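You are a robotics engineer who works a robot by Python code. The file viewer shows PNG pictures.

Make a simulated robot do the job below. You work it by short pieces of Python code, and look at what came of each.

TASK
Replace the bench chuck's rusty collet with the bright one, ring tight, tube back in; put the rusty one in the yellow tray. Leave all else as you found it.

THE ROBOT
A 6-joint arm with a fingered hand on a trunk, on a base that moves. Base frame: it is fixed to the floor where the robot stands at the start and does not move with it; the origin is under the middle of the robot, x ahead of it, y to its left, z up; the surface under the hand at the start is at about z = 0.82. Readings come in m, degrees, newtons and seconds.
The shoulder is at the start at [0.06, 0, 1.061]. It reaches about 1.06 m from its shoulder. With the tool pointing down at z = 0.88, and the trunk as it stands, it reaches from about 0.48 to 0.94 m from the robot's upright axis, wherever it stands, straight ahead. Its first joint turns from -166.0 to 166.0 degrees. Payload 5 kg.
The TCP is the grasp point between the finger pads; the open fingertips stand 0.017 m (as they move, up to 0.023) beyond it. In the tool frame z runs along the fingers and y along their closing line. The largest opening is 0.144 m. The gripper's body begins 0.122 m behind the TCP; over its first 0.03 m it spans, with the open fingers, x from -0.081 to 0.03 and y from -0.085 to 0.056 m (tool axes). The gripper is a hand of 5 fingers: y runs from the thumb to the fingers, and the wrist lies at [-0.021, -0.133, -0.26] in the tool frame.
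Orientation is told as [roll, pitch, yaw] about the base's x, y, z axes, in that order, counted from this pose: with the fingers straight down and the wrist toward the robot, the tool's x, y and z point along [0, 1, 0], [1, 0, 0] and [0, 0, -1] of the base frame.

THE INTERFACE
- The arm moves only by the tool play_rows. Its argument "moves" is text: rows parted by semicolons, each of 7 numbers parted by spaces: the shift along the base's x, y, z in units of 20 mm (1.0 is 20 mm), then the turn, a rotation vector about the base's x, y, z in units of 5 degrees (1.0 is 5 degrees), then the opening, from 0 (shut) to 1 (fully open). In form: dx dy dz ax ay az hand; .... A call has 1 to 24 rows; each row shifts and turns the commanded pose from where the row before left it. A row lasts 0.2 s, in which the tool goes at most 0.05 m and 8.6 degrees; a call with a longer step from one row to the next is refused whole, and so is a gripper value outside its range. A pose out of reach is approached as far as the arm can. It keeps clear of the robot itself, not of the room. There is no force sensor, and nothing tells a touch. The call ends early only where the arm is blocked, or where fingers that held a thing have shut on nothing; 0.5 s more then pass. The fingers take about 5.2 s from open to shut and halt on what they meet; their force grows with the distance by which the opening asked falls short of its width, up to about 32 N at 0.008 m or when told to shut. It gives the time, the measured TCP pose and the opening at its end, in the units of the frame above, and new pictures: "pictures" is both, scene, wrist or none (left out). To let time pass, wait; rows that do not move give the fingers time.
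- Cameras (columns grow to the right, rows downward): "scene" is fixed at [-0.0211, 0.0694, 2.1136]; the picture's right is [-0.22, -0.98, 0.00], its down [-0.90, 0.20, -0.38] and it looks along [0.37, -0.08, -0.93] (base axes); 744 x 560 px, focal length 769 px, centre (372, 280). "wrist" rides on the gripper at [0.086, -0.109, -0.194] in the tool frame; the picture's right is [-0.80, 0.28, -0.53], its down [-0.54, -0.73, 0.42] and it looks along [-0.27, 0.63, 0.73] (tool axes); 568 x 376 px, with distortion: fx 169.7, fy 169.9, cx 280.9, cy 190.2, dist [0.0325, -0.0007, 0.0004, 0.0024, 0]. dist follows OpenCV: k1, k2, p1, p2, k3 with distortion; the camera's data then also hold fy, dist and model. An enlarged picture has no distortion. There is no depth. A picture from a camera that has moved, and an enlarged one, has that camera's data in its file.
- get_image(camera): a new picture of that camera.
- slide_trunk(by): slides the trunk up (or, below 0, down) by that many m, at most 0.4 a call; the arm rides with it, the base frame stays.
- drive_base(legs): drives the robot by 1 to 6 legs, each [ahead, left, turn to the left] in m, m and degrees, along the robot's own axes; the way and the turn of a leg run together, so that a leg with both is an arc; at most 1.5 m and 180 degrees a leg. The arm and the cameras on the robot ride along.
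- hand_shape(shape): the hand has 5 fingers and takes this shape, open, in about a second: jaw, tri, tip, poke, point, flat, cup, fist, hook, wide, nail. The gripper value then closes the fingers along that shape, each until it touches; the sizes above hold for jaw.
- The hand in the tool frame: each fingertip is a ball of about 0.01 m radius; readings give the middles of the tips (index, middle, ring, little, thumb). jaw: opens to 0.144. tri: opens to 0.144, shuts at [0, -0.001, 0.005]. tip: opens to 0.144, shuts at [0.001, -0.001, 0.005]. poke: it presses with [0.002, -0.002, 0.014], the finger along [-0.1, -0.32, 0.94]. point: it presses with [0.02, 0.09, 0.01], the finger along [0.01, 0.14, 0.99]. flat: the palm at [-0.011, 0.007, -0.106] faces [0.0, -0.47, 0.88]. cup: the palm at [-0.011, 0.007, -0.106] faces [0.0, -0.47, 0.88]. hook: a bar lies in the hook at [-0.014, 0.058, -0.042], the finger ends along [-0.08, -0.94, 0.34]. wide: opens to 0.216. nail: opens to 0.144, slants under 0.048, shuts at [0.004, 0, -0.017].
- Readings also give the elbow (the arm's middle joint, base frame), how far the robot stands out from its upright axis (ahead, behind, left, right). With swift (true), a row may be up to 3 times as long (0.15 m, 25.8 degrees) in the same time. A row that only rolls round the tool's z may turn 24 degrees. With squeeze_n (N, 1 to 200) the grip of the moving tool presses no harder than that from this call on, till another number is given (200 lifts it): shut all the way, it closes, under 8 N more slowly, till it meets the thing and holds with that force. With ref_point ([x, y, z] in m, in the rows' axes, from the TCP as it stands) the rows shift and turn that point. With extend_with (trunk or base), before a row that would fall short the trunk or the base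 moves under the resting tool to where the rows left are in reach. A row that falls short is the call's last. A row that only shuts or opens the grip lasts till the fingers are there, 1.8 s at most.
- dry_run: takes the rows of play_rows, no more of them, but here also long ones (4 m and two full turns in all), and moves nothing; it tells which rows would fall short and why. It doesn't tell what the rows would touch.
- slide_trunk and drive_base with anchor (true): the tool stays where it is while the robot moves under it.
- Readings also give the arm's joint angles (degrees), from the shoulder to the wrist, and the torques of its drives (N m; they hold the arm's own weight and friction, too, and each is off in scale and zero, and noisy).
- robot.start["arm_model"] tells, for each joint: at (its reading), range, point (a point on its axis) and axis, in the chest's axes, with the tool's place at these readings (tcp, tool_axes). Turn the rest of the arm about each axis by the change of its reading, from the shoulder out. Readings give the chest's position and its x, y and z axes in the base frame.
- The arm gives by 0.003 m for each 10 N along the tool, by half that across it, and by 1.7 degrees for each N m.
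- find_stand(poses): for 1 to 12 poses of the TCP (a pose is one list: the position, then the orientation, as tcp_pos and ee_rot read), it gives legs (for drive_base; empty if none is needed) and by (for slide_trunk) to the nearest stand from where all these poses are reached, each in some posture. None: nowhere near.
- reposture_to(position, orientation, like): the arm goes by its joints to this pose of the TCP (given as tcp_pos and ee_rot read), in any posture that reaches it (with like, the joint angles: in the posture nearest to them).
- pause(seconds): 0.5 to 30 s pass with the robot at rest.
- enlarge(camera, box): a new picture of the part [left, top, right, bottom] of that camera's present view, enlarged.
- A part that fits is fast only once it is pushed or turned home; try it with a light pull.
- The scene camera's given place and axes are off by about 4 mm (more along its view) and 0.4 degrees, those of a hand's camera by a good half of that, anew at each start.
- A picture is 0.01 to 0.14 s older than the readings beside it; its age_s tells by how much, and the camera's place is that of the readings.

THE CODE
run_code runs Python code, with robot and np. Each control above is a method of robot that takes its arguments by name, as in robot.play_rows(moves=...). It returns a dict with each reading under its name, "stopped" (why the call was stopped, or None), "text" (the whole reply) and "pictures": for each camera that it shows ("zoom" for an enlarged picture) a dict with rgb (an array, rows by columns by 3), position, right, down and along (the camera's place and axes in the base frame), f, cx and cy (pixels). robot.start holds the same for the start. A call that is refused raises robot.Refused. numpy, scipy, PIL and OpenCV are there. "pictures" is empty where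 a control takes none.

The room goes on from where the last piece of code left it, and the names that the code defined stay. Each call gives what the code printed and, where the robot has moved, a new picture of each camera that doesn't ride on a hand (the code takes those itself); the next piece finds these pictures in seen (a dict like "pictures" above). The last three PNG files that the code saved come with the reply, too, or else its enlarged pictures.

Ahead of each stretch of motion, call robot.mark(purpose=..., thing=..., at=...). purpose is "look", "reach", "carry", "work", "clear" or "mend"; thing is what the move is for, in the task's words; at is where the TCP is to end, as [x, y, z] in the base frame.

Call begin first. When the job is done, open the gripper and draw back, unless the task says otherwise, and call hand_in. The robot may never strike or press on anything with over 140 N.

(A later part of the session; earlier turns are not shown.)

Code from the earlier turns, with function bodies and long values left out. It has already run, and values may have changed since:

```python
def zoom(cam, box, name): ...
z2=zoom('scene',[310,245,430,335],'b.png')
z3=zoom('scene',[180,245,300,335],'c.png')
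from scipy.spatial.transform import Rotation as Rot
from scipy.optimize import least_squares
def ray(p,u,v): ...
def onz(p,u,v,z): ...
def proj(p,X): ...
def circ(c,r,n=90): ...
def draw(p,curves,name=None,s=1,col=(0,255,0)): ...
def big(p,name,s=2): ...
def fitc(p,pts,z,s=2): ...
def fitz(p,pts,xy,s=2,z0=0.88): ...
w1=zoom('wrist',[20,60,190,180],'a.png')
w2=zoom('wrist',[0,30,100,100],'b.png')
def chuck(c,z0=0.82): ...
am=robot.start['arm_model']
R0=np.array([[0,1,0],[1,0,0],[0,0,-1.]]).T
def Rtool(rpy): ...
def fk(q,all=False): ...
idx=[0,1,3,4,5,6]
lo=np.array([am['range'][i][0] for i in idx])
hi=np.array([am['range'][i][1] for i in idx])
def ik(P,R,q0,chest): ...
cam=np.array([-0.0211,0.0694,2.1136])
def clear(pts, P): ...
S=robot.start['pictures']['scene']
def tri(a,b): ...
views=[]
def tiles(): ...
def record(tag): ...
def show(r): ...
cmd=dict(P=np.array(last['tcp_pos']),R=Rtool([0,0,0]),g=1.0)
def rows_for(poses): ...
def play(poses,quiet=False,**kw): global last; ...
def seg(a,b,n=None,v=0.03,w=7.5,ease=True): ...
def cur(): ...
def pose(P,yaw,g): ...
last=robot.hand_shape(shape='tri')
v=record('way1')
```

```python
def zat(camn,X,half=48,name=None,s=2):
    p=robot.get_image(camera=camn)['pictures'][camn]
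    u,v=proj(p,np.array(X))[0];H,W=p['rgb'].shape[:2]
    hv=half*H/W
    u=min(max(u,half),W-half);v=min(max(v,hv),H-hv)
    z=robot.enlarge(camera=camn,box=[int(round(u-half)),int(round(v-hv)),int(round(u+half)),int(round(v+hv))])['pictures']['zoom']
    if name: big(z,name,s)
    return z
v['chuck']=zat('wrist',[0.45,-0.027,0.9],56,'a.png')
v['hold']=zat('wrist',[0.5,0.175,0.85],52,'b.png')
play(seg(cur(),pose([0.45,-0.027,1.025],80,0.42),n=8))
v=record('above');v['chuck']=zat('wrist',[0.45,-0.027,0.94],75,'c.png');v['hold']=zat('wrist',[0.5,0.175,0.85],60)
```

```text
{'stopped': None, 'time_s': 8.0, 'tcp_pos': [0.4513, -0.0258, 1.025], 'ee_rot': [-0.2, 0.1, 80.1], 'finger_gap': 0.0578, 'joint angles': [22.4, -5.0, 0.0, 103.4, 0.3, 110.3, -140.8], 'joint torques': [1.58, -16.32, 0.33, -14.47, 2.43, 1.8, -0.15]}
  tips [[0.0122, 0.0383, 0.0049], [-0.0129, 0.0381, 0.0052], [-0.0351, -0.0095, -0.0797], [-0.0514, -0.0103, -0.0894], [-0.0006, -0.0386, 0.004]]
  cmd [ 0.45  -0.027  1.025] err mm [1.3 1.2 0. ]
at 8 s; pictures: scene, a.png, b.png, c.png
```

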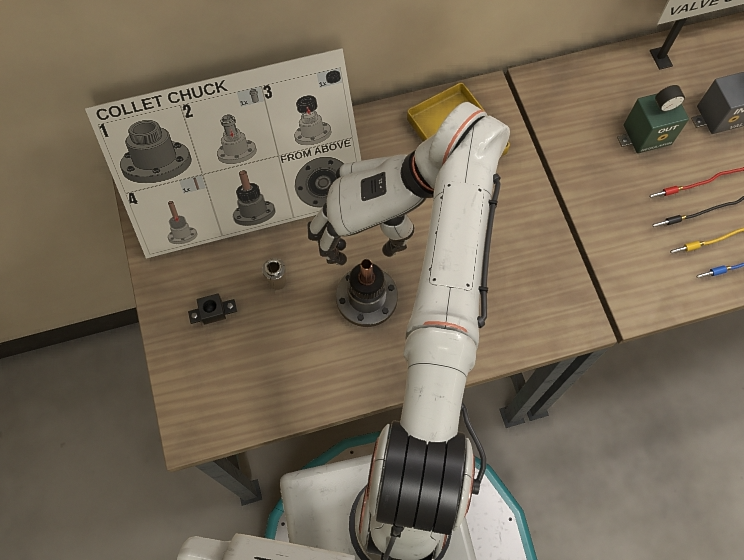

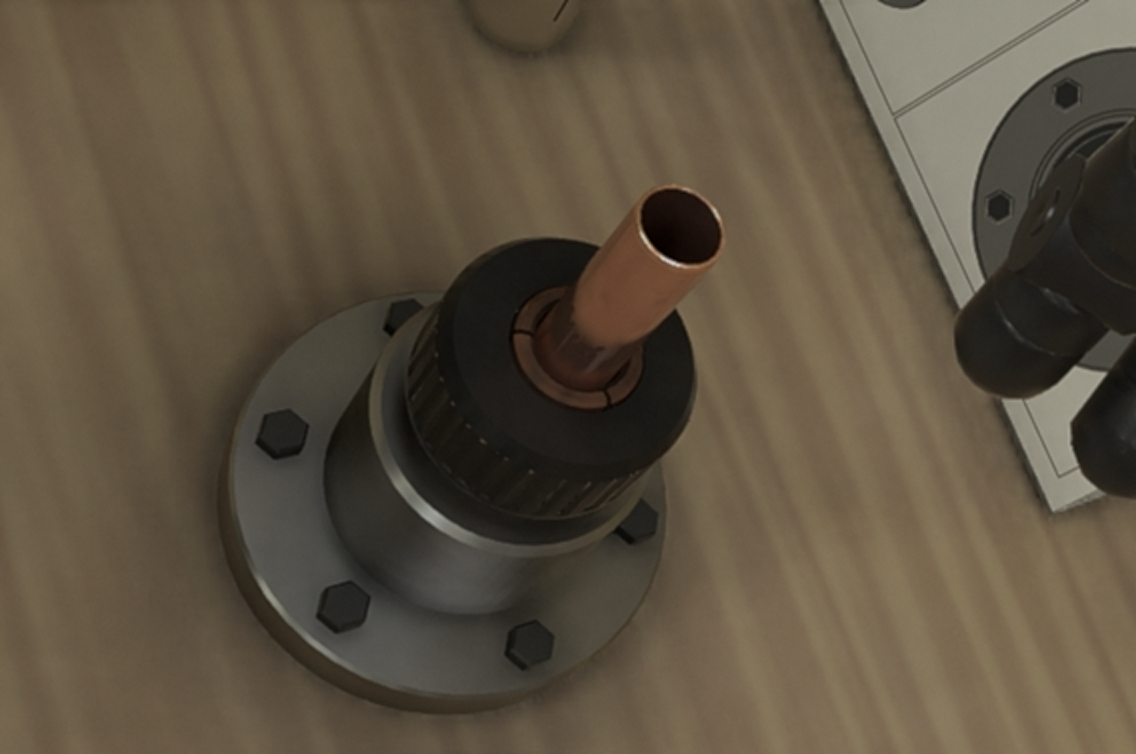

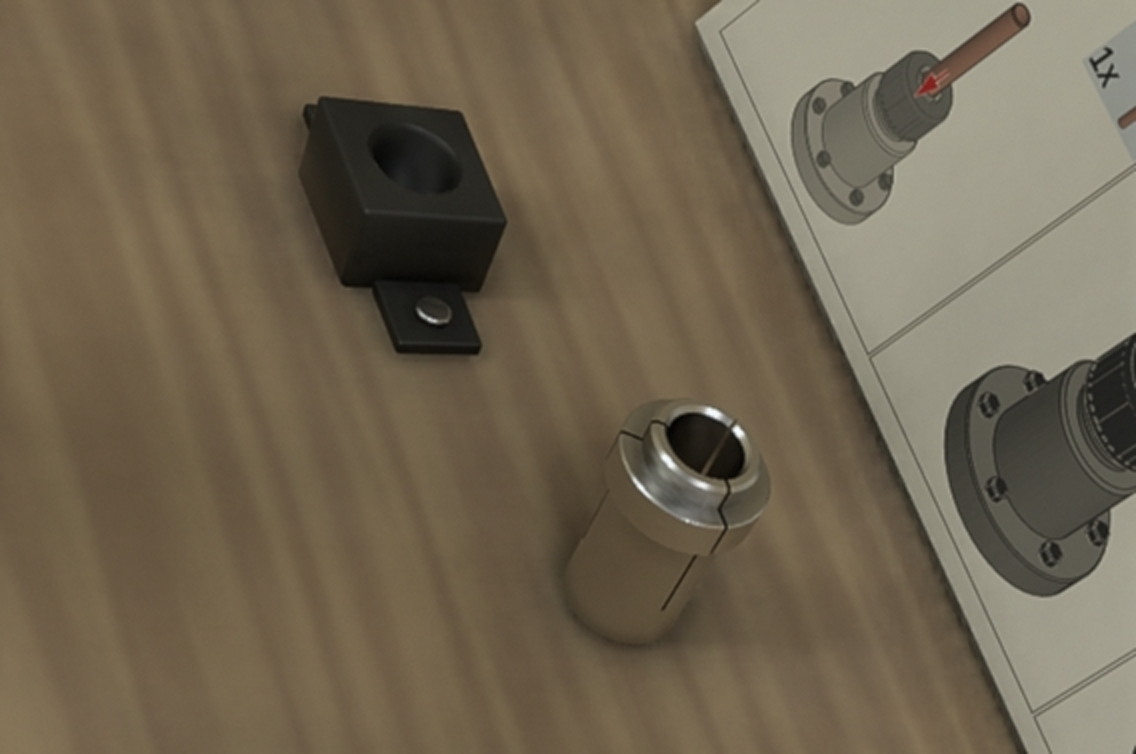

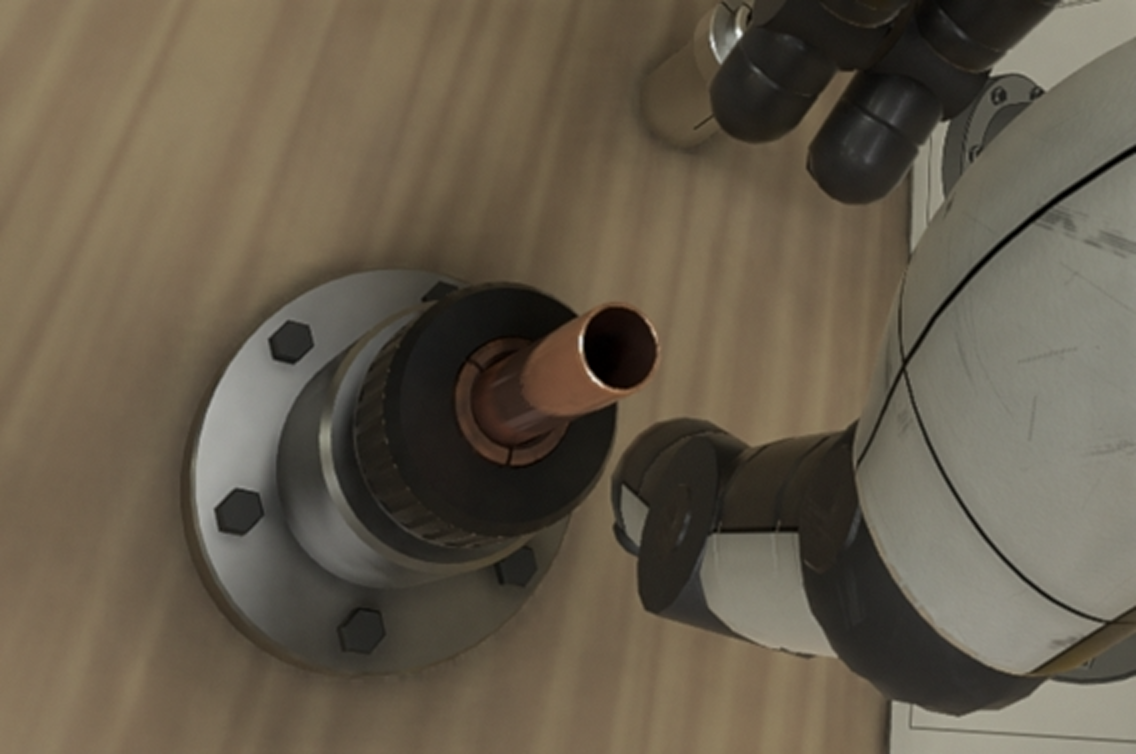

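```python
sv=zat('scene',[0.46,-0.027,0.99],62,'a.png');v['s']=sv
big(v['hold'],'b.png')
for nm,p in [('z2',z2),('w1',w1),('v1',views[1]['chuck']),('v2',views[2]['chuck'])]:
    c=[0.4614,-0.0295,0.838] if nm=='z2' else [0.45,-0.027,0.846]
    print(nm,[(a,(proj(p,np.array(c)+0.0455*np.array([np.cos(np.radians(a)),np.sin(np.radians(a)),0]))[0]*2).round()) for a in range(0,360,60)])
tp=np.array(last['fingertips'])@v['R'].T+v['P']
print(proj(v['chuck'],tp)*2, proj(sv,tp)*2)
for vv in views:
    w=vv['w'];print(vv['R'].T@(w['position']-vv['P']),vv['R'].T@w['right'],vv['R'].T@w['along'], vv['r']['robot x, y, heading'],vv['r']['chest position'])
    P,R=fk(vv['r']['joint angles']);print('  fk',P+np.array(vv['r']['chest position']),vv['P'])
```

```text
z2 [(0, array([638., 326.])), (60, array([405., 523.])), (120, array([470., 813.])), (180, array([776., 904.])), (240, array([1010.,  700.])), (300, array([938., 412.]))]
w1 [(0, array([694., 433.])), (60, array([513., 392.])), (120, array([372., 465.])), (180, array([441., 587.])), (240, array([644., 619.])), (300, array([756., 538.]))]
v1 [(0, array([656., 432.])), (60, array([533., 312.])), (120, array([361., 334.])), (180, array([309., 498.])), (240, array([450., 633.])), (300, array([624., 589.]))]
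v2 [(0, array([571., 493.])), (60, array([535., 340.])), (120, array([394., 292.])), (180, array([267., 402.])), (240, array([296., 580.])), (300, array([460., 621.]))]
[[ 759.9484   92.6333]
 [ 857.3818  158.2667]
 [1251.4669  313.0654]
 [1392.7017  358.3044]
 [ 686.1139  493.4709]] [[ 457.153   626.7235]
 [ 452.5357  451.0326]
 [ 805.6692  -11.5406]
 [ 805.68   -166.2746]
 [1043.5154  507.4259]]
[ 0.0892 -0.109  -0.1936] [-0.7968  0.2859 -0.5322] [-0.266  0.625  0.734] [-0.0016, 0.0001, -0.4] [0.0006, -0.0002, 1.0598]
  fk [ 0.364  -0.3527  1.0541] [ 0.3634 -0.3542  1.0549]
[ 0.0863 -0.108  -0.1944] [-0.7976  0.2839 -0.5322] [-0.266   0.6263  0.7328] [-0.0016, 0.0001, -0.4] [0.0004, 0.0009, 0.9506]
  fk [ 0.4202 -0.1368  1.0504] [ 0.4194 -0.1381  1.0489]
[ 0.0871 -0.1079 -0.1941] [-0.796   0.2841 -0.5345] [-0.2675  0.627   0.7316] [-0.0016, 0.0001, -0.4] [0.0008, 0.0009, 0.9501]
  fk [ 0.4513 -0.0238  1.0246] [ 0.4513 -0.0258  1.025 ]
at 8 s; pictures: a.png, b.png
```

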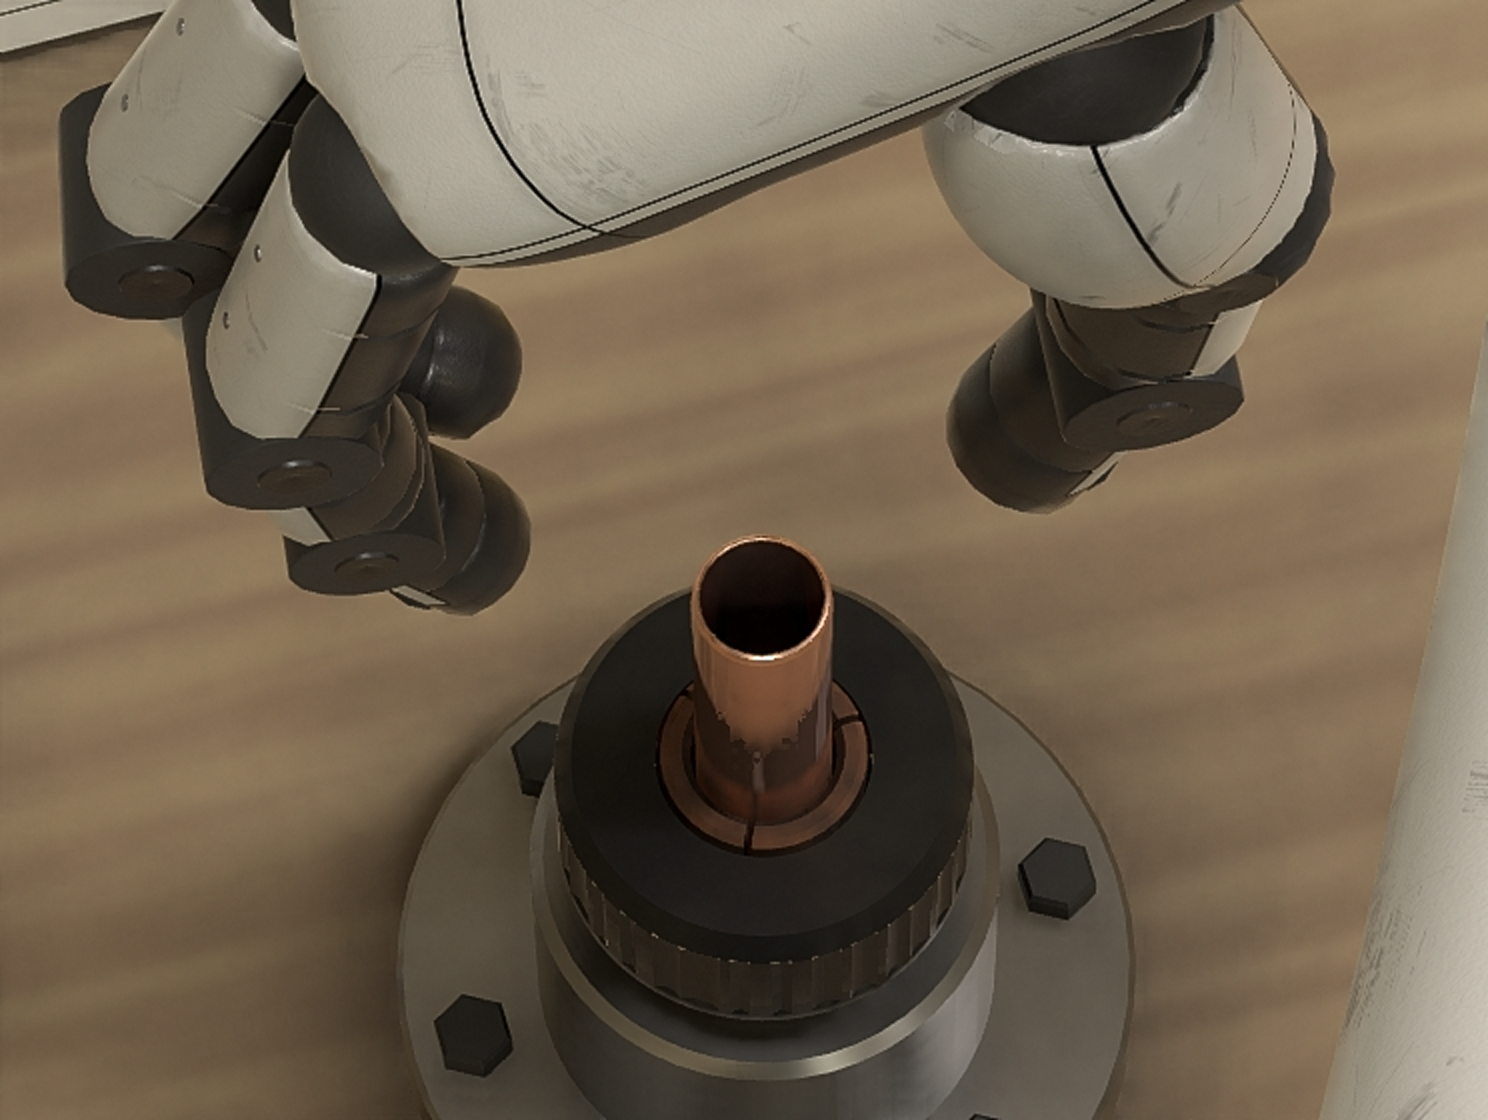

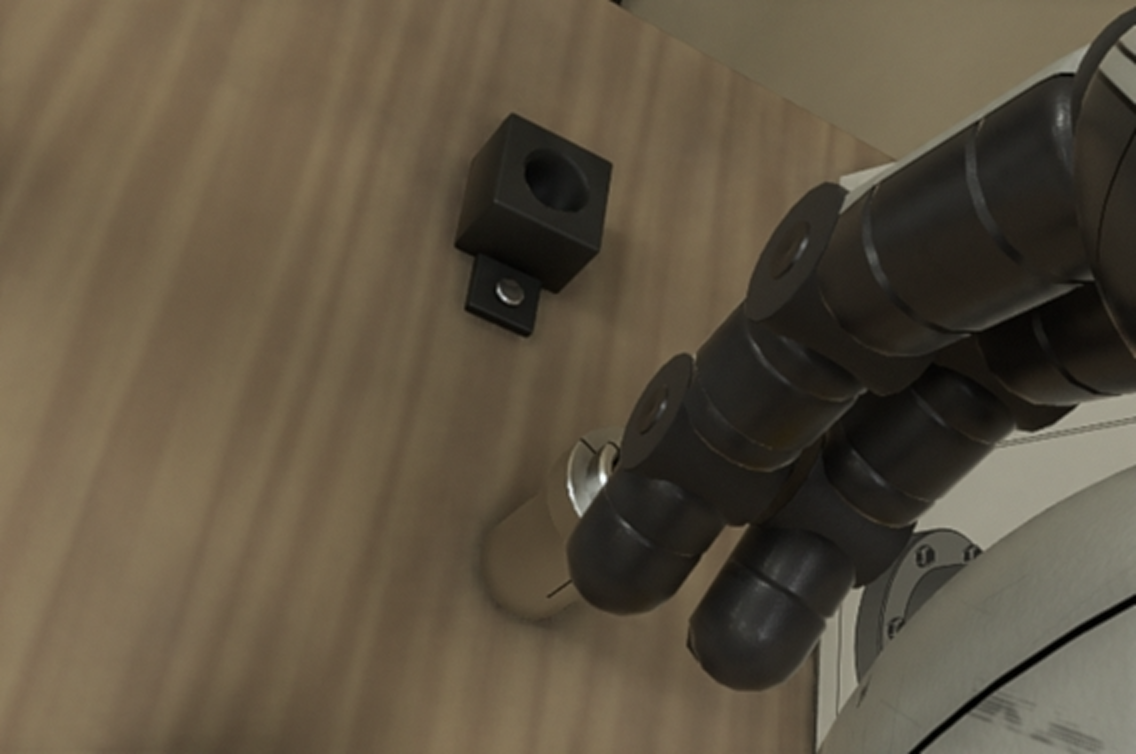

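```python
def camR(p): 
    M=np.array([p['right'],p['down'],p['along']]).T;U,_,Vt=np.linalg.svd(M);return U@Vt
Tc0=np.array([0.086,-0.109,-0.194])
Rc0=Rot.from_matrix([vv['R'].T@camR(vv['w']) for vv in views]).mean().as_matrix()
views[0]['cmd']=None;views[1]['cmd']=pose([0.42,-0.14,1.05],45,0);views[2]['cmd']=pose([0.45,-0.027,1.025],80,0)
def meanpose(vv):
    Rm=Rot.from_matrix([vv['R'],camR(vv['w'])@Rc0.T]).mean().as_matrix()
    Pm=(vv['P']+vv['w']['position']-Rm@Tc0)/2
    return Pm,Rm
Sp0=np.array(S['position']);SR0=camR(S)
def mk(p,pos,R):
    q=dict(p);q.update(position=pos,right=R[:,0],down=R[:,1],along=R[:,2]);return q
obs=[] # (cam, viewidx, pic, name, uv2x, sigma px(2x))
def add(cam_,vi,p,d,s=1.5):
    for k,uv in d.items(): obs.append((cam_,vi,p,k,(np.array(uv)+.5)/2-.5,s/2))
add('s',None,z2,{'b95':(401,691),'b155':(628,899),'b215':(934,815),'b275':(1007,527),'T':(701,241),'RH':(703,405)})
add('s',None,z3,{'C':(1157,276),'H':(369,760),'sc':(619,754),'k1':(533,850),'k2':(480,601),'k3':(262,922),'k4':(205,672),'kb':(570,916)},2.5)
add('w',0,w1,{'b155':(357,550),'b215':(529,633),'b275':(704,594),'b335':(716,489),'T':(437,153),'RH':(492,331)},2.5)
add('w',0,w2,{'C':(432,221)},4)
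add('w',1,views[1]['chuck'],{'b155':(284,432),'b215':(345,605),'b275':(531,643),'T':(681,226),'RH':(578,347)})
add('w',1,views[1]['hold'],{'C':(707,444),'H':(414,158),'sc':(435,309),'k1':(364,212),'k2':(507,220),'k3':(319,96),'k4':(462,111),'kb':(342,286)},2)
add('w',2,views[2]['chuck'],{'b155':(293,341),'b215':(241,510),'b275':(363,629),'T':(620,347),'RH':(513,402)})
add('w',2,views[2]['hold'],{'H':(557,180),'sc':(511,291),'k1':(494,201),'k2':(600,251),'k3':(513,113),'k4':(613,164),'kb':(454,246)},2)
add('w',2,views[2]['chuck'],{'f0':(760,92),'f1':(858,154),'f4':(678,487)},4)
add('s',2,sv,{'f0':(454,537),'f1':(446,362),'f4':(1028,432)},5)
def solve():
    global SOL
    names=sorted({o[3] for o in obs if o[3][0] not in 'bf'});nv=len(views);MP=[meanpose(x) for x in views]
    def unpack(x):
        d=dict(Sp=Sp0+x[0:3]*1e-3,SR=Rot.from_rotvec(np.radians(x[3:6])).as_matrix()@SR0,Tc=Tc0+x[6:9]*1e-3,Rc=Rot.from_rotvec(np.radians(x[9:12])).as_matrix()@Rc0)
        d['V']=[(MP[i][0]+x[12+6*i:15+6*i]*1e-3,Rot.from_rotvec(np.radians(x[15+6*i:18+6*i])).as_matrix()@MP[i][1]) for i in range(nv)]
        k=12+6*nv;d['B']=x[k:k+5]*[1e-3,1e-3,1e-3,1e-3,1];d['X']={n:x[k+5+3*i:k+8+3*i]*1e-3 for i,n in enumerate(names)};return d
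    def f(x):
        d=unpack(x);r=[x[0:3]/4,x[3:6]/.4,x[6:9]/2.2,x[9:12]/.25,x[12:12+6*nv]/np.tile([.7,.7,.7,.08,.08,.08],nv)]
        for c,vi,p,n,uv,s in obs:
            q=mk(p,d['Sp'],d['SR']) if c=='s' else mk(p,d['V'][vi][0]+d['V'][vi][1]@d['Tc'],d['V'][vi][1]@d['Rc'])
            if n[0]=='b': a=np.radians(float(n[1:])+d['B'][4]);X=d['B'][:3]+d['B'][3]*np.array([np.cos(a),np.sin(a),0])
            elif n[0]=='f': X=d['V'][vi][0]+d['V'][vi][1]@np.array(views[vi]['r']['fingertips'][int(n[1])])
            else: X=d['X'][n]
            r.append((proj(q,X)[0]-uv)/s)
        r.append((d['X']['RH'][:2]-d['B'][:2])/3e-4)
        return np.concatenate(r)
    x0=np.r_[np.zeros(12+6*nv),450,-27,845,45,0,np.tile([480,100,880],len(names))]
    s=least_squares(f,x0,loss='soft_l1');SOL=unpack(s.x)
    sd=np.sqrt(np.diag(np.linalg.inv(s.jac.T@s.jac)))
    print('rms',np.sqrt((s.fun**2).mean()),'max',abs(s.fun).max());print(s.x[:12].round(2));print(s.x[12:12+6*nv].reshape(-1,6).round(2));print(SOL['B'],sd[12+6*nv:15+6*nv]);
    for i,n in enumerate(names):print(n,SOL['X'][n],sd[17+6*nv+3*i:20+6*nv+3*i].round(1))
solve()
```

```text
rms 0.46788742291438495 max 1.640667664266175
[-0.48  0.6   0.49  0.01  0.56  0.14 -0.31  1.95  1.68 -0.05 -0.09 -0.02]
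[[ 0.07 -0.54 -0.45 -0.04  0.   -0.02]
 [ 0.22  0.31  0.56  0.04 -0.01  0.01]
 [-0.29  0.13 -0.07 -0.02  0.01 -0.01]]
[ 0.447  -0.0269  0.8398  0.0449 -1.3443] [1.0623 0.7745 2.2277]
C [0.512  0.1237 0.8891] [1.4 1.1 2.1]
H [0.4801 0.2461 0.8499] [1.6 1.5 2.4]
RH [ 0.4469 -0.027   0.9187] [1.  0.7 1.9]
T [ 0.4471 -0.027   0.9751] [1.  0.7 1.7]
k1 [0.4621 0.2257 0.849 ] [1.5 1.4 2.4]
k2 [0.5005 0.2274 0.8501] [1.6 1.4 2.4]
k3 [0.4597 0.2642 0.8494] [1.6 1.5 2.4]
k4 [0.4988 0.267  0.8488] [1.7 1.5 2.5]
kb [0.462  0.2255 0.8207] [1.5 1.4 2.6]
sc [0.4826 0.2143 0.8271] [1.6 1.4 2.5]
at 8 s; pictures: none, as the robot has not moved
```

```python
def cs(p): return mk(p,SOL['Sp'],SOL['SR'])
def cw(p,vv):
    P,R=meanpose(vv);return mk(p,P+R@SOL['Tc'],R@SOL['Rc'])
def rec(tag,X,hw=75,hs=62,save=True):
    w=robot.get_image(camera='wrist')['pictures']['wrist']
    vv=dict(tag=tag,w=w,P=np.array(last['tcp_pos']),R=Rtool(last['ee_rot']),r=last,cmd=cur())
    vv['z']=zat('wrist',X,hw,'a.png' if save else None);vv['s']=zat('scene',np.array(X)+[0.013,0,0],hs,'b.png' if save else None)
    log[tag]=vv;return vv
log={}
CH=np.array([0.447,-0.027])
robot.mark(purpose='reach',thing='tube',at=[0.4465,-0.0287,0.958])
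a=pose([0.4465,-0.0287,0.958],80,0.24)
play(seg(cur(),a,n=5)+[(a[0],a[1],0.0)],squeeze_n=15)
v=rec('tubegrip',[0.447,-0.027,0.945])
```

```text
{'stopped': None, 'time_s': 11.3, 'tcp_pos': [0.4474, -0.0282, 0.9593], 'ee_rot': [-0.1, 0.0, 80.0], 'finger_gap': 0.008, 'joint angles': [22.9, -3.8, 0.0, 111.6, 5.3, 100.2, -141.8], 'joint torques': [1.32, -15.89, 0.44, -14.82, 2.27, 1.85, -0.1]}
  tips [[0.0133, 0.0122, 0.0063], [-0.0128, 0.0123, 0.0052], [-0.0353, -0.0099, -0.0853], [-0.051, -0.0112, -0.094], [-0.0004, -0.018, 0.0041]]
  cmd [ 0.4465 -0.0287  0.958 ] err mm [0.9 0.5 1.3]
at 11 s; pictures: scene, a.png, b.png
```

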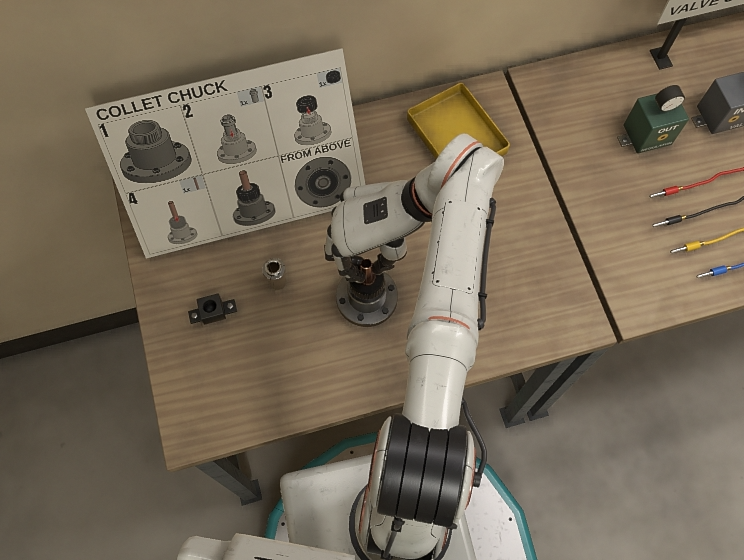

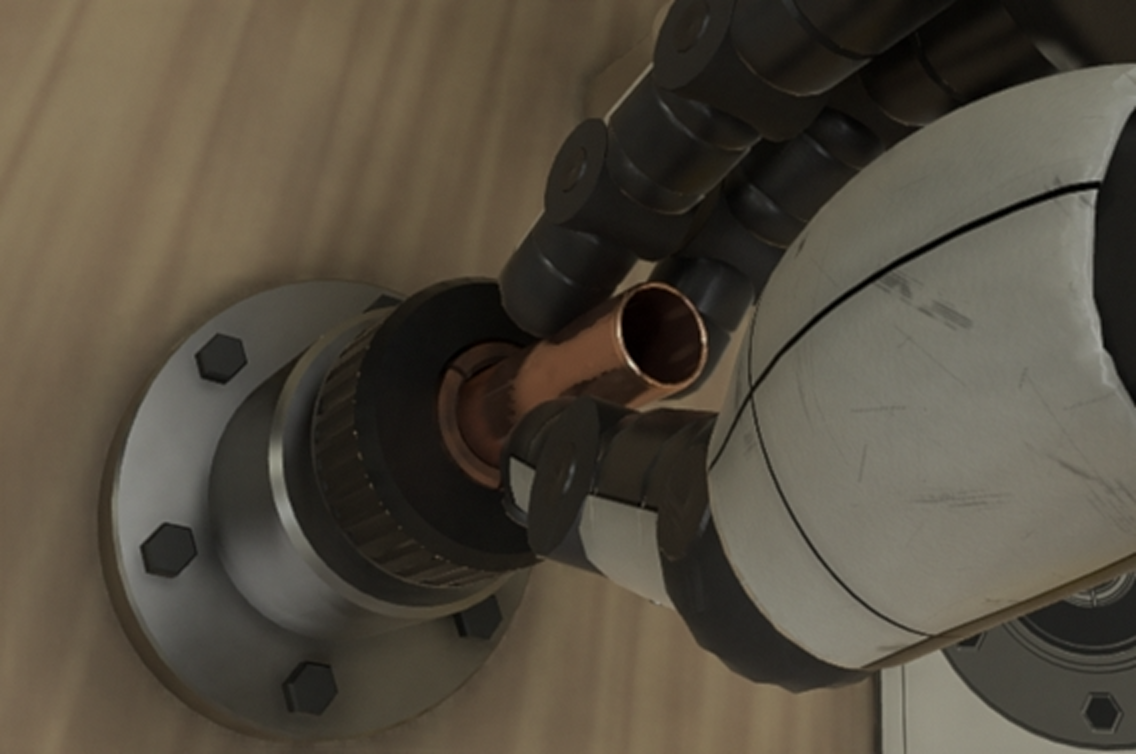

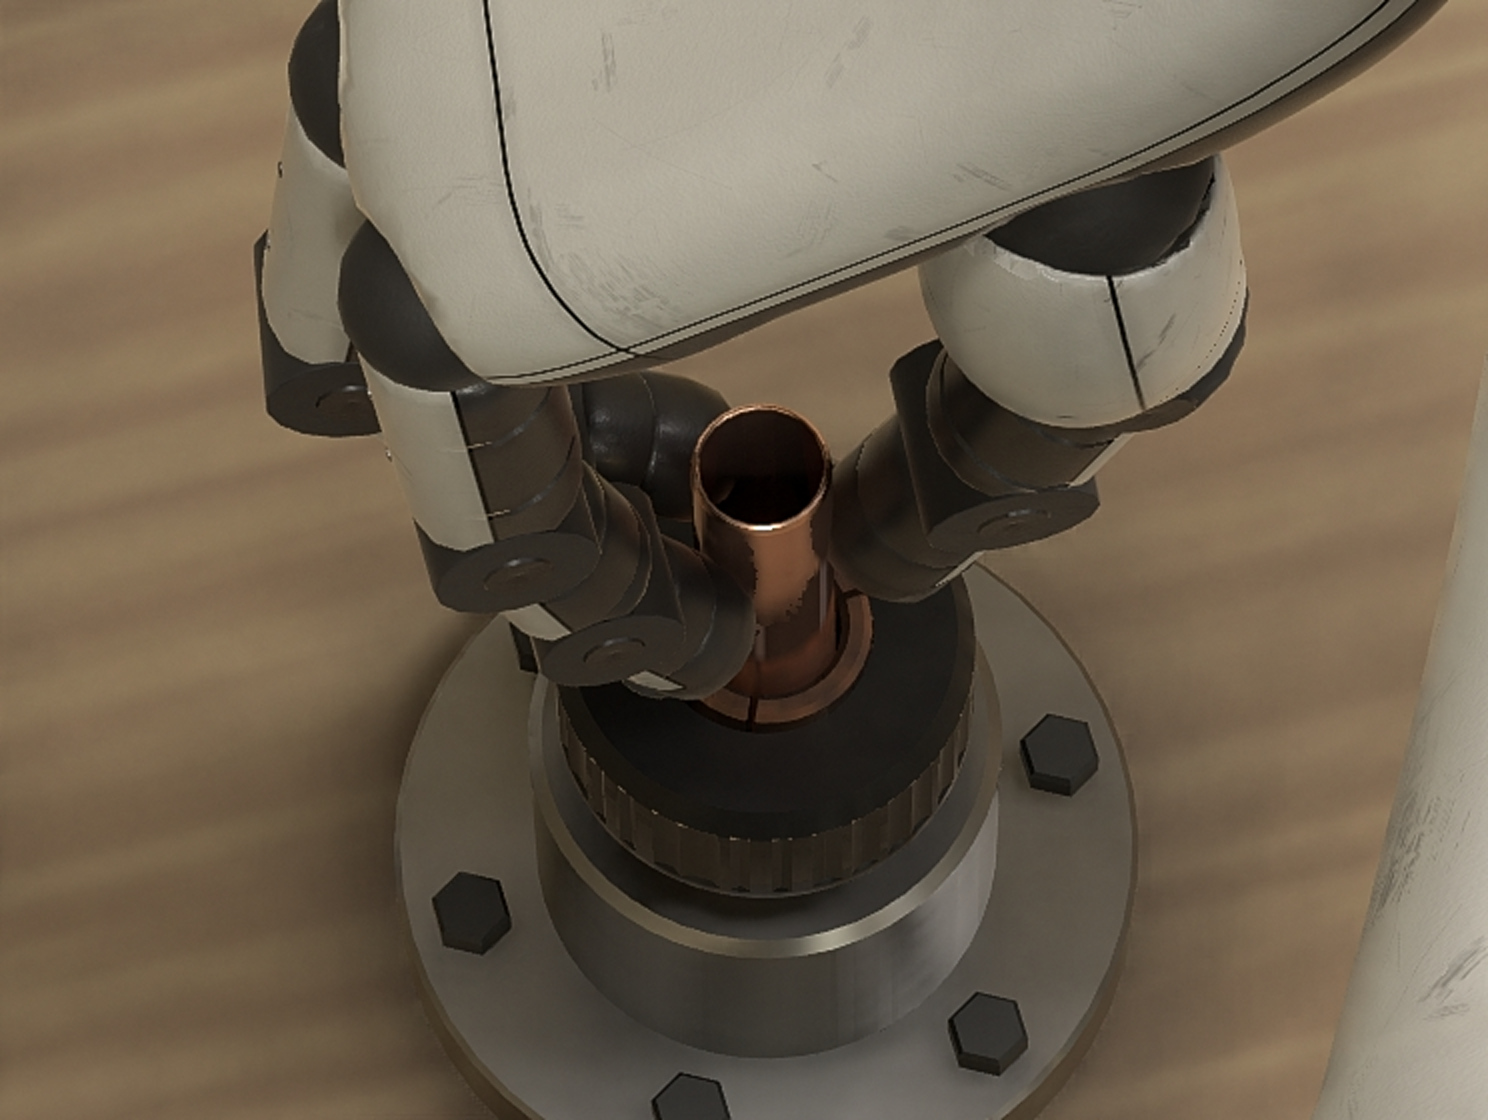

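```python
views.append(v)
add('w',3,v['z'],{'b155':(220,357),'b215':(169,548),'b275':(311,688),'T':(662,336)})
robot.mark(purpose='work',thing='tube',at=[0.4465,-0.0287,0.973])
play(seg(cur(),pose([0.4465,-0.0287,0.973],80,0),n=5))
v=rec('tubepull',[0.447,-0.027,0.945])
```

```text
{'stopped': None, 'time_s': 12.8, 'tcp_pos': [0.4468, -0.0272, 0.9742], 'ee_rot': [-0.1, 0.0, 80.0], 'finger_gap': 0.0064, 'joint angles': [22.9, -4.6, 0.0, 110.1, 4.1, 102.6, -141.6], 'joint torques': [1.41, -15.7, 0.48, -15.03, 2.27, 1.93, -0.06]}
  tips [[0.0133, 0.0107, 0.006], [-0.0128, 0.0123, 0.0052], [-0.036, -0.0065, -0.0933], [-0.052, -0.0079, -0.1005], [-0.0004, -0.018, 0.0041]]
  cmd [ 0.4465 -0.0287  0.973 ] err mm [0.3 1.5 1.2]
at 13 s; pictures: scene, a.png, b.png
```

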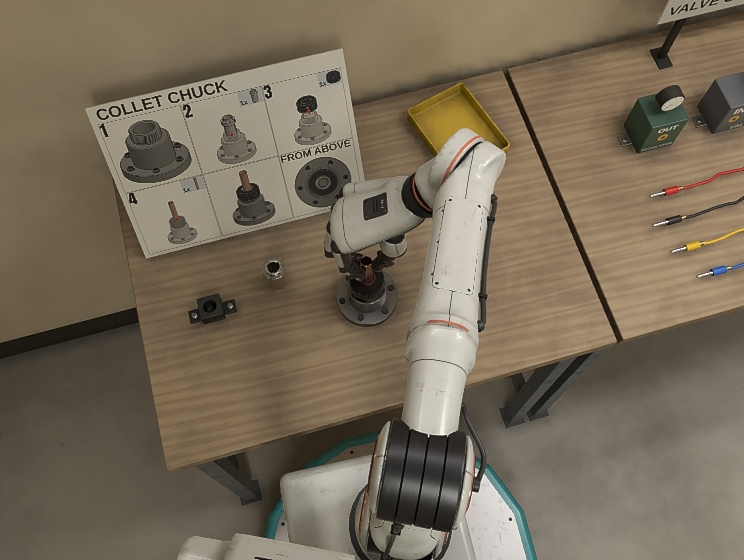

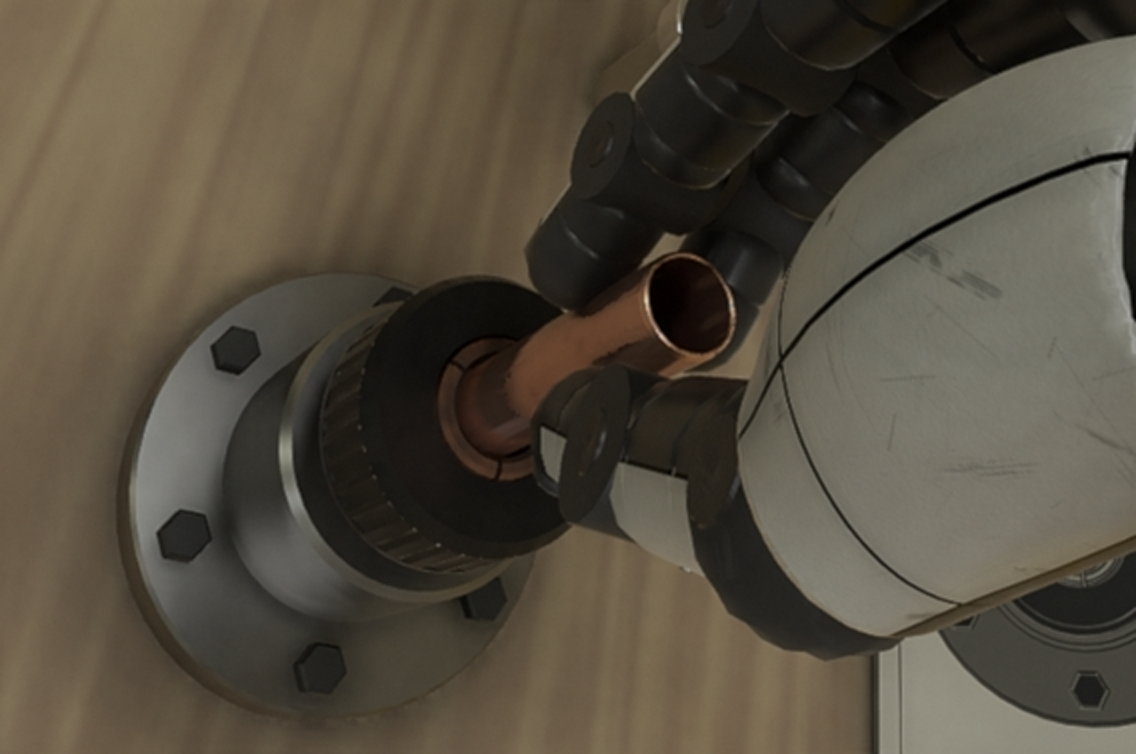

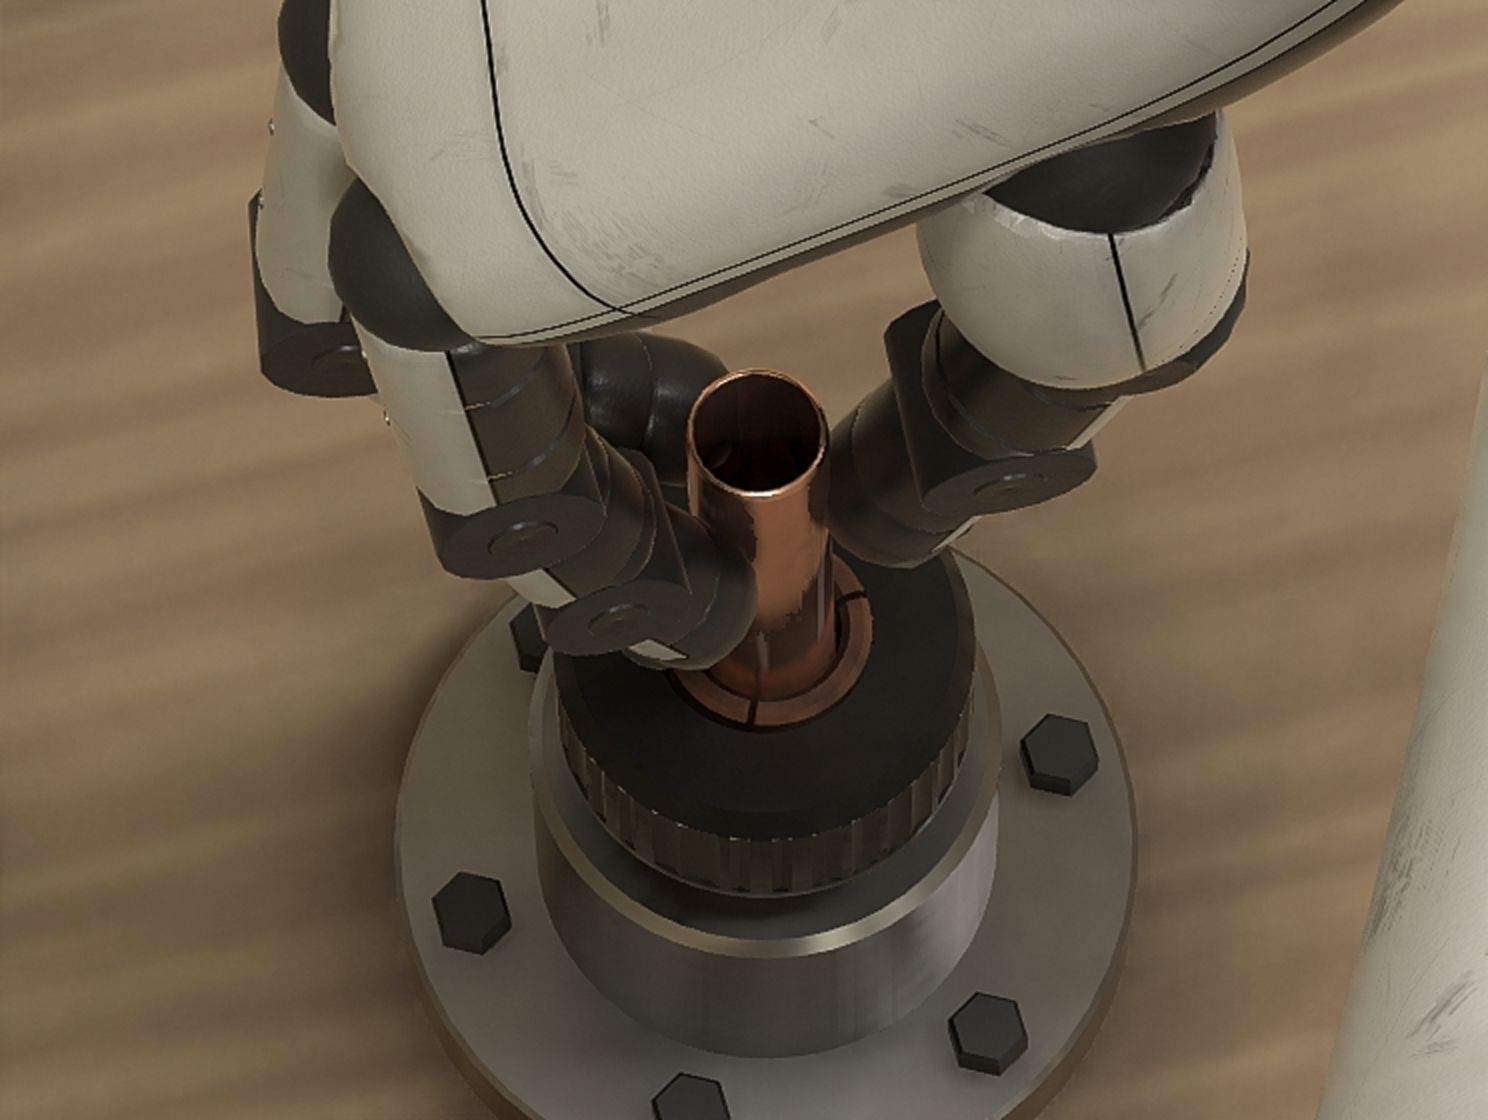

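```python
views.append(v)
add('w',4,v['z'],{'b155':(236,348),'b215':(184,534),'b275':(321,668)})
robot.mark(purpose='carry',thing='tube',at=[0.4465,-0.0287,1.05])
play(seg(cur(),pose([0.4465,-0.0289,1.05],80,0),n=8))
v=rec('tubeout',[0.447,-0.027,0.99])
```

```text
{'stopped': None, 'time_s': 14.8, 'tcp_pos': [0.4479, -0.0257, 1.0499], 'ee_rot': [-0.1, 0.1, 80.0], 'finger_gap': 0.0064, 'joint angles': [22.7, -5.6, 0.0, 100.5, -1.9, 114.6, -141.1], 'joint torques': [0.88, -15.64, 0.53, -15.08, 2.39, 1.88, -0.01]}
  tips [[0.0132, 0.0107, 0.0067], [-0.0116, 0.0124, 0.0049], [-0.036, -0.0065, -0.0933], [-0.052, -0.0079, -0.1005], [-0.0001, -0.0173, 0.0044]]
  cmd [ 0.4465 -0.0289  1.05  ] err mm [ 1.4  3.2 -0.1]
at 15 s; pictures: scene, a.png, b.png
```

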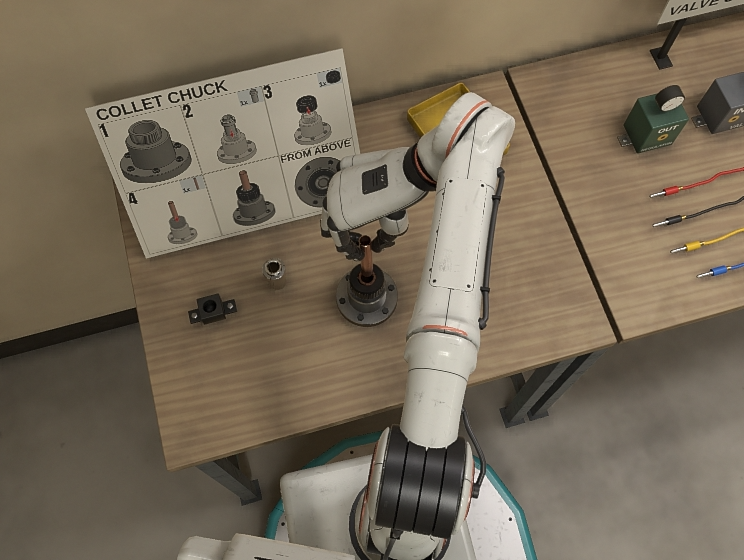

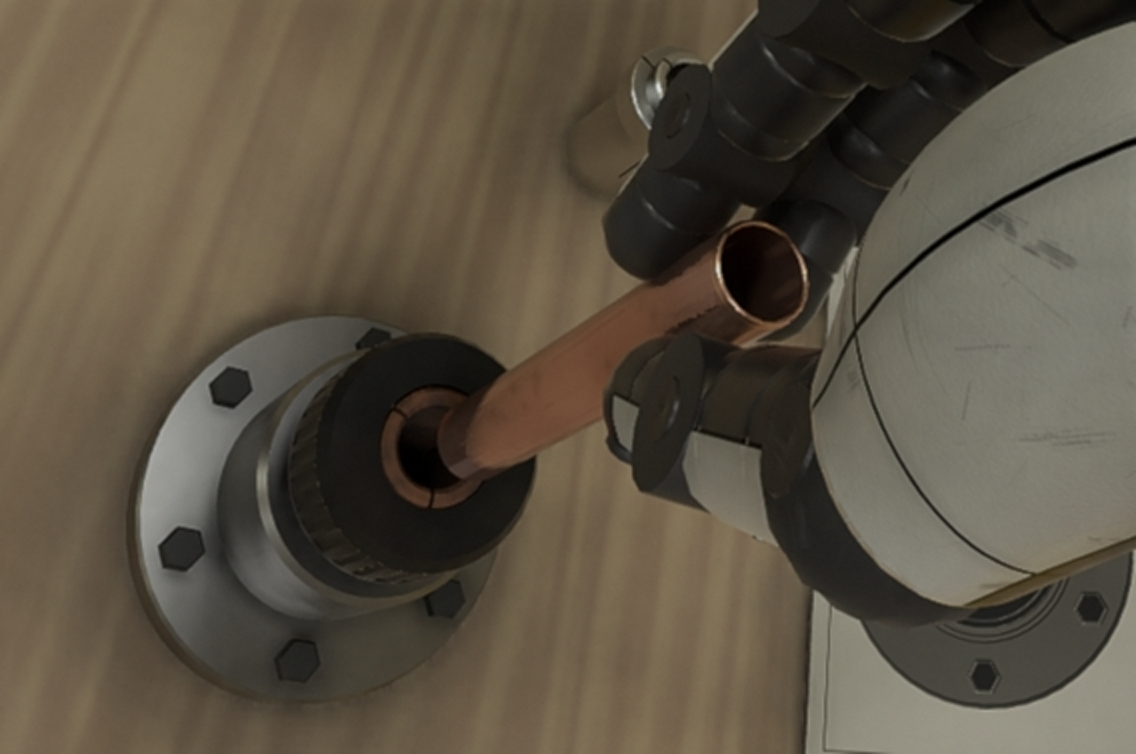

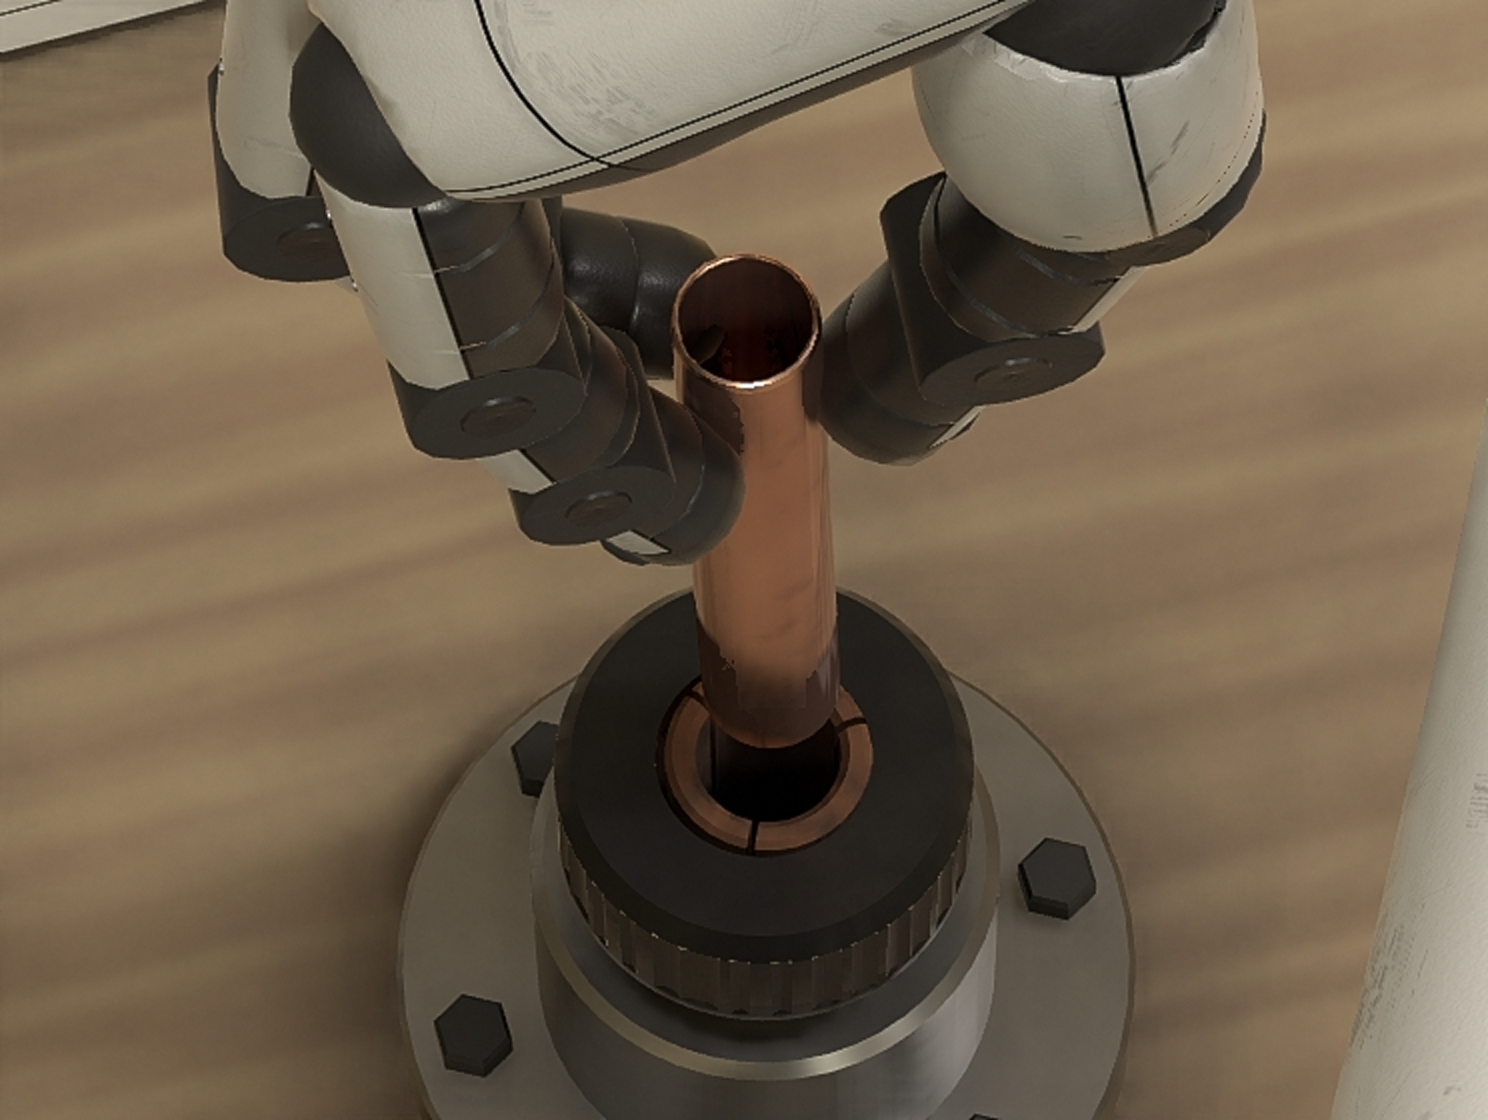

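```python
views.append(v)
add('w',5,v['z'],{'b155':(231,386),'b215':(182,548),'b275':(298,660),'RH':(435,448)})
solve()
def r2(p,u,v_): return ray(p,(u+.5)/2-.5,(v_+.5)/2-.5)
def cwv(p,i): P,R=SOL['V'][i];return mk(p,P+R@SOL['Tc'],R@SOL['Rc'])
top=tri(r2(cs(v['s']),747,321),r2(cwv(v['z'],5),761,273));bot=tri(r2(cs(v['s']),771,686),r2(cwv(v['z'],5),473,438))
print(top,bot,np.linalg.norm(top-bot),SOL['V'][5][0])
q=last['joint angles'];chest=np.array([0,0,0.95])
for y in(80,90,100,110):
    P=np.array([0.48,0.246,0.97]);q,e=ik(P,Rtool([0,0,y]),q,chest);print(y,q.round(),e,clear(fk(q,True)[2]+chest,np.array([0.48,0.246,0.85])))
```

```text
rms 0.5004799463990668 max 1.9074235763158782
[ 0.06  0.23  0.85  0.01  0.59  0.16 -0.27  2.34  1.66  0.01 -0.09 -0.02]
[[ 0.08 -0.32 -0.3  -0.03  0.   -0.03]
 [ 0.23  0.31  0.77  0.05  0.    0.01]
 [-0.4   0.04  0.12  0.01  0.03 -0.02]
 [ 0.05 -0.12 -0.63 -0.02 -0.06  0.  ]
 [ 0.32 -0.23 -0.11 -0.01 -0.01  0.01]
 [-0.31  0.33  0.21 -0.01  0.02  0.  ]]
[ 0.4466 -0.0271  0.8407  0.0449 -1.3312] [0.9004 0.6437 2.0503]
C [0.5116 0.1235 0.8895] [1.2 1.  2. ]
H [0.4799 0.2459 0.85  ] [1.4 1.4 2.3]
RH [ 0.4465 -0.0272  0.9193] [0.9 0.6 1.8]
T [ 0.4469 -0.0272  0.9758] [0.8 0.6 1.6]
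k1 [0.4618 0.2255 0.8492] [1.3 1.3 2.3]
k2 [0.5002 0.2272 0.8503] [1.4 1.4 2.3]
k3 [0.4595 0.264  0.8495] [1.3 1.5 2.3]
k4 [0.4986 0.2668 0.8489] [1.5 1.5 2.3]
kb [0.4617 0.2252 0.8208] [1.3 1.4 2.4]
sc [0.4823 0.214  0.8272] [1.3 1.3 2.4]
[ 0.4457 -0.0254  1.0685] [ 0.4483 -0.0286  0.9401] 0.12846520285009883 [ 0.4471 -0.0251  1.0499]
80 [ -15.   -2.    0.  108.   18.   74. -100.] 8.028295352414484e-12 [0.154 0.116 0.136]
90 [ -14.    2.    0.  104.   15.   82. -112.] 2.3679427032799745e-13 [0.143 0.118 0.149]
100 [ -14.    5.    0.  100.   12.   90. -122.] 3.1100408910462656e-13 [0.132 0.118 0.161]
110 [ -15.    9.    0.   95.    7.   98. -133.] 1.281758105091769e-13 [0.123 0.116 0.172]
at 15 s; pictures: none, as the robot has not moved
```

```python
from scipy.interpolate import BSpline
def path(ctrl,Rend,gend,v=0.03,w=7.5,n=None,gfun=None,rfun=None):
    a=cur();C=np.array([a[0]]+[np.array(c,float) for c in ctrl]);k=min(2,len(C)-1)
    t=np.r_[[0]*k,np.linspace(0,1,len(C)-k+1),[1]*k];sp=BSpline(t,C,k)(np.linspace(0,1,400))
    L=np.r_[0,np.cumsum(np.linalg.norm(np.diff(sp,axis=0),axis=1))];rv=Rot.from_matrix(Rend@a[1].T).as_rotvec()
    if n is None:n=max(2,int(np.ceil(1.35*L[-1]/v)),int(np.ceil(1.35*np.degrees(np.linalg.norm(rv))/w)))
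    tt=np.arange(1,n+1)/n;s=0.3*tt+0.7*(3*tt**2-2*tt**3)
    return [(np.array([np.interp(x*L[-1],L,sp[:,j]) for j in range(3)]),Rot.from_rotvec(rv*(rfun(x) if rfun else x)).as_matrix()@a[1],a[2]+(gend-a[2])*(gfun(y) if gfun else y)) for x,y in zip(s,tt)]
def upright(ax):
    ax=ax/np.linalg.norm(ax);c=np.cross(ax,[0,0,1]);return Rot.from_rotvec(c/np.linalg.norm(c)*np.arccos(ax[2])).as_matrix()
U=upright(top-bot);off=U@(bot-SOL['V'][5][0]);HO=np.array([0.48,0.246])
T=np.r_[HO,0.862]-off-[0.0005,0.0015,0];print(T)
robot.mark(purpose='carry',thing='tube',at=[T[0],T[1],0.937])
c=cmd['P']
play(path([[0.465,0.12,1.055],[T[0],T[1],1.04],T],U@cmd['R'],0,v=0.035))
v=rec('tubeH',[0.48,0.246,0.91],65)
```

```text
[0.4805 0.2453 0.9718]
{'stopped': None, 'time_s': 18.4, 'tcp_pos': [0.4797, 0.2476, 0.973], 'ee_rot': [1.4, -1.1, 79.7], 'finger_gap': 0.0075, 'joint angles': [-14.1, -1.6, 0.0, 107.4, 18.5, 75.1, -100.9], 'joint torques': [0.72, -19.73, 0.44, -16.2, 2.25, 0.67, -0.06]}
  tips [[0.0128, 0.0118, 0.0061], [-0.013, 0.0116, 0.0053], [-0.036, -0.0065, -0.0933], [-0.052, -0.0079, -0.1005], [-0.0001, -0.0173, 0.0044]]
  cmd [0.4805 0.2453 0.9718] err mm [-0.8  2.3  1.2]
at 18 s; pictures: scene, a.png, b.png
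```

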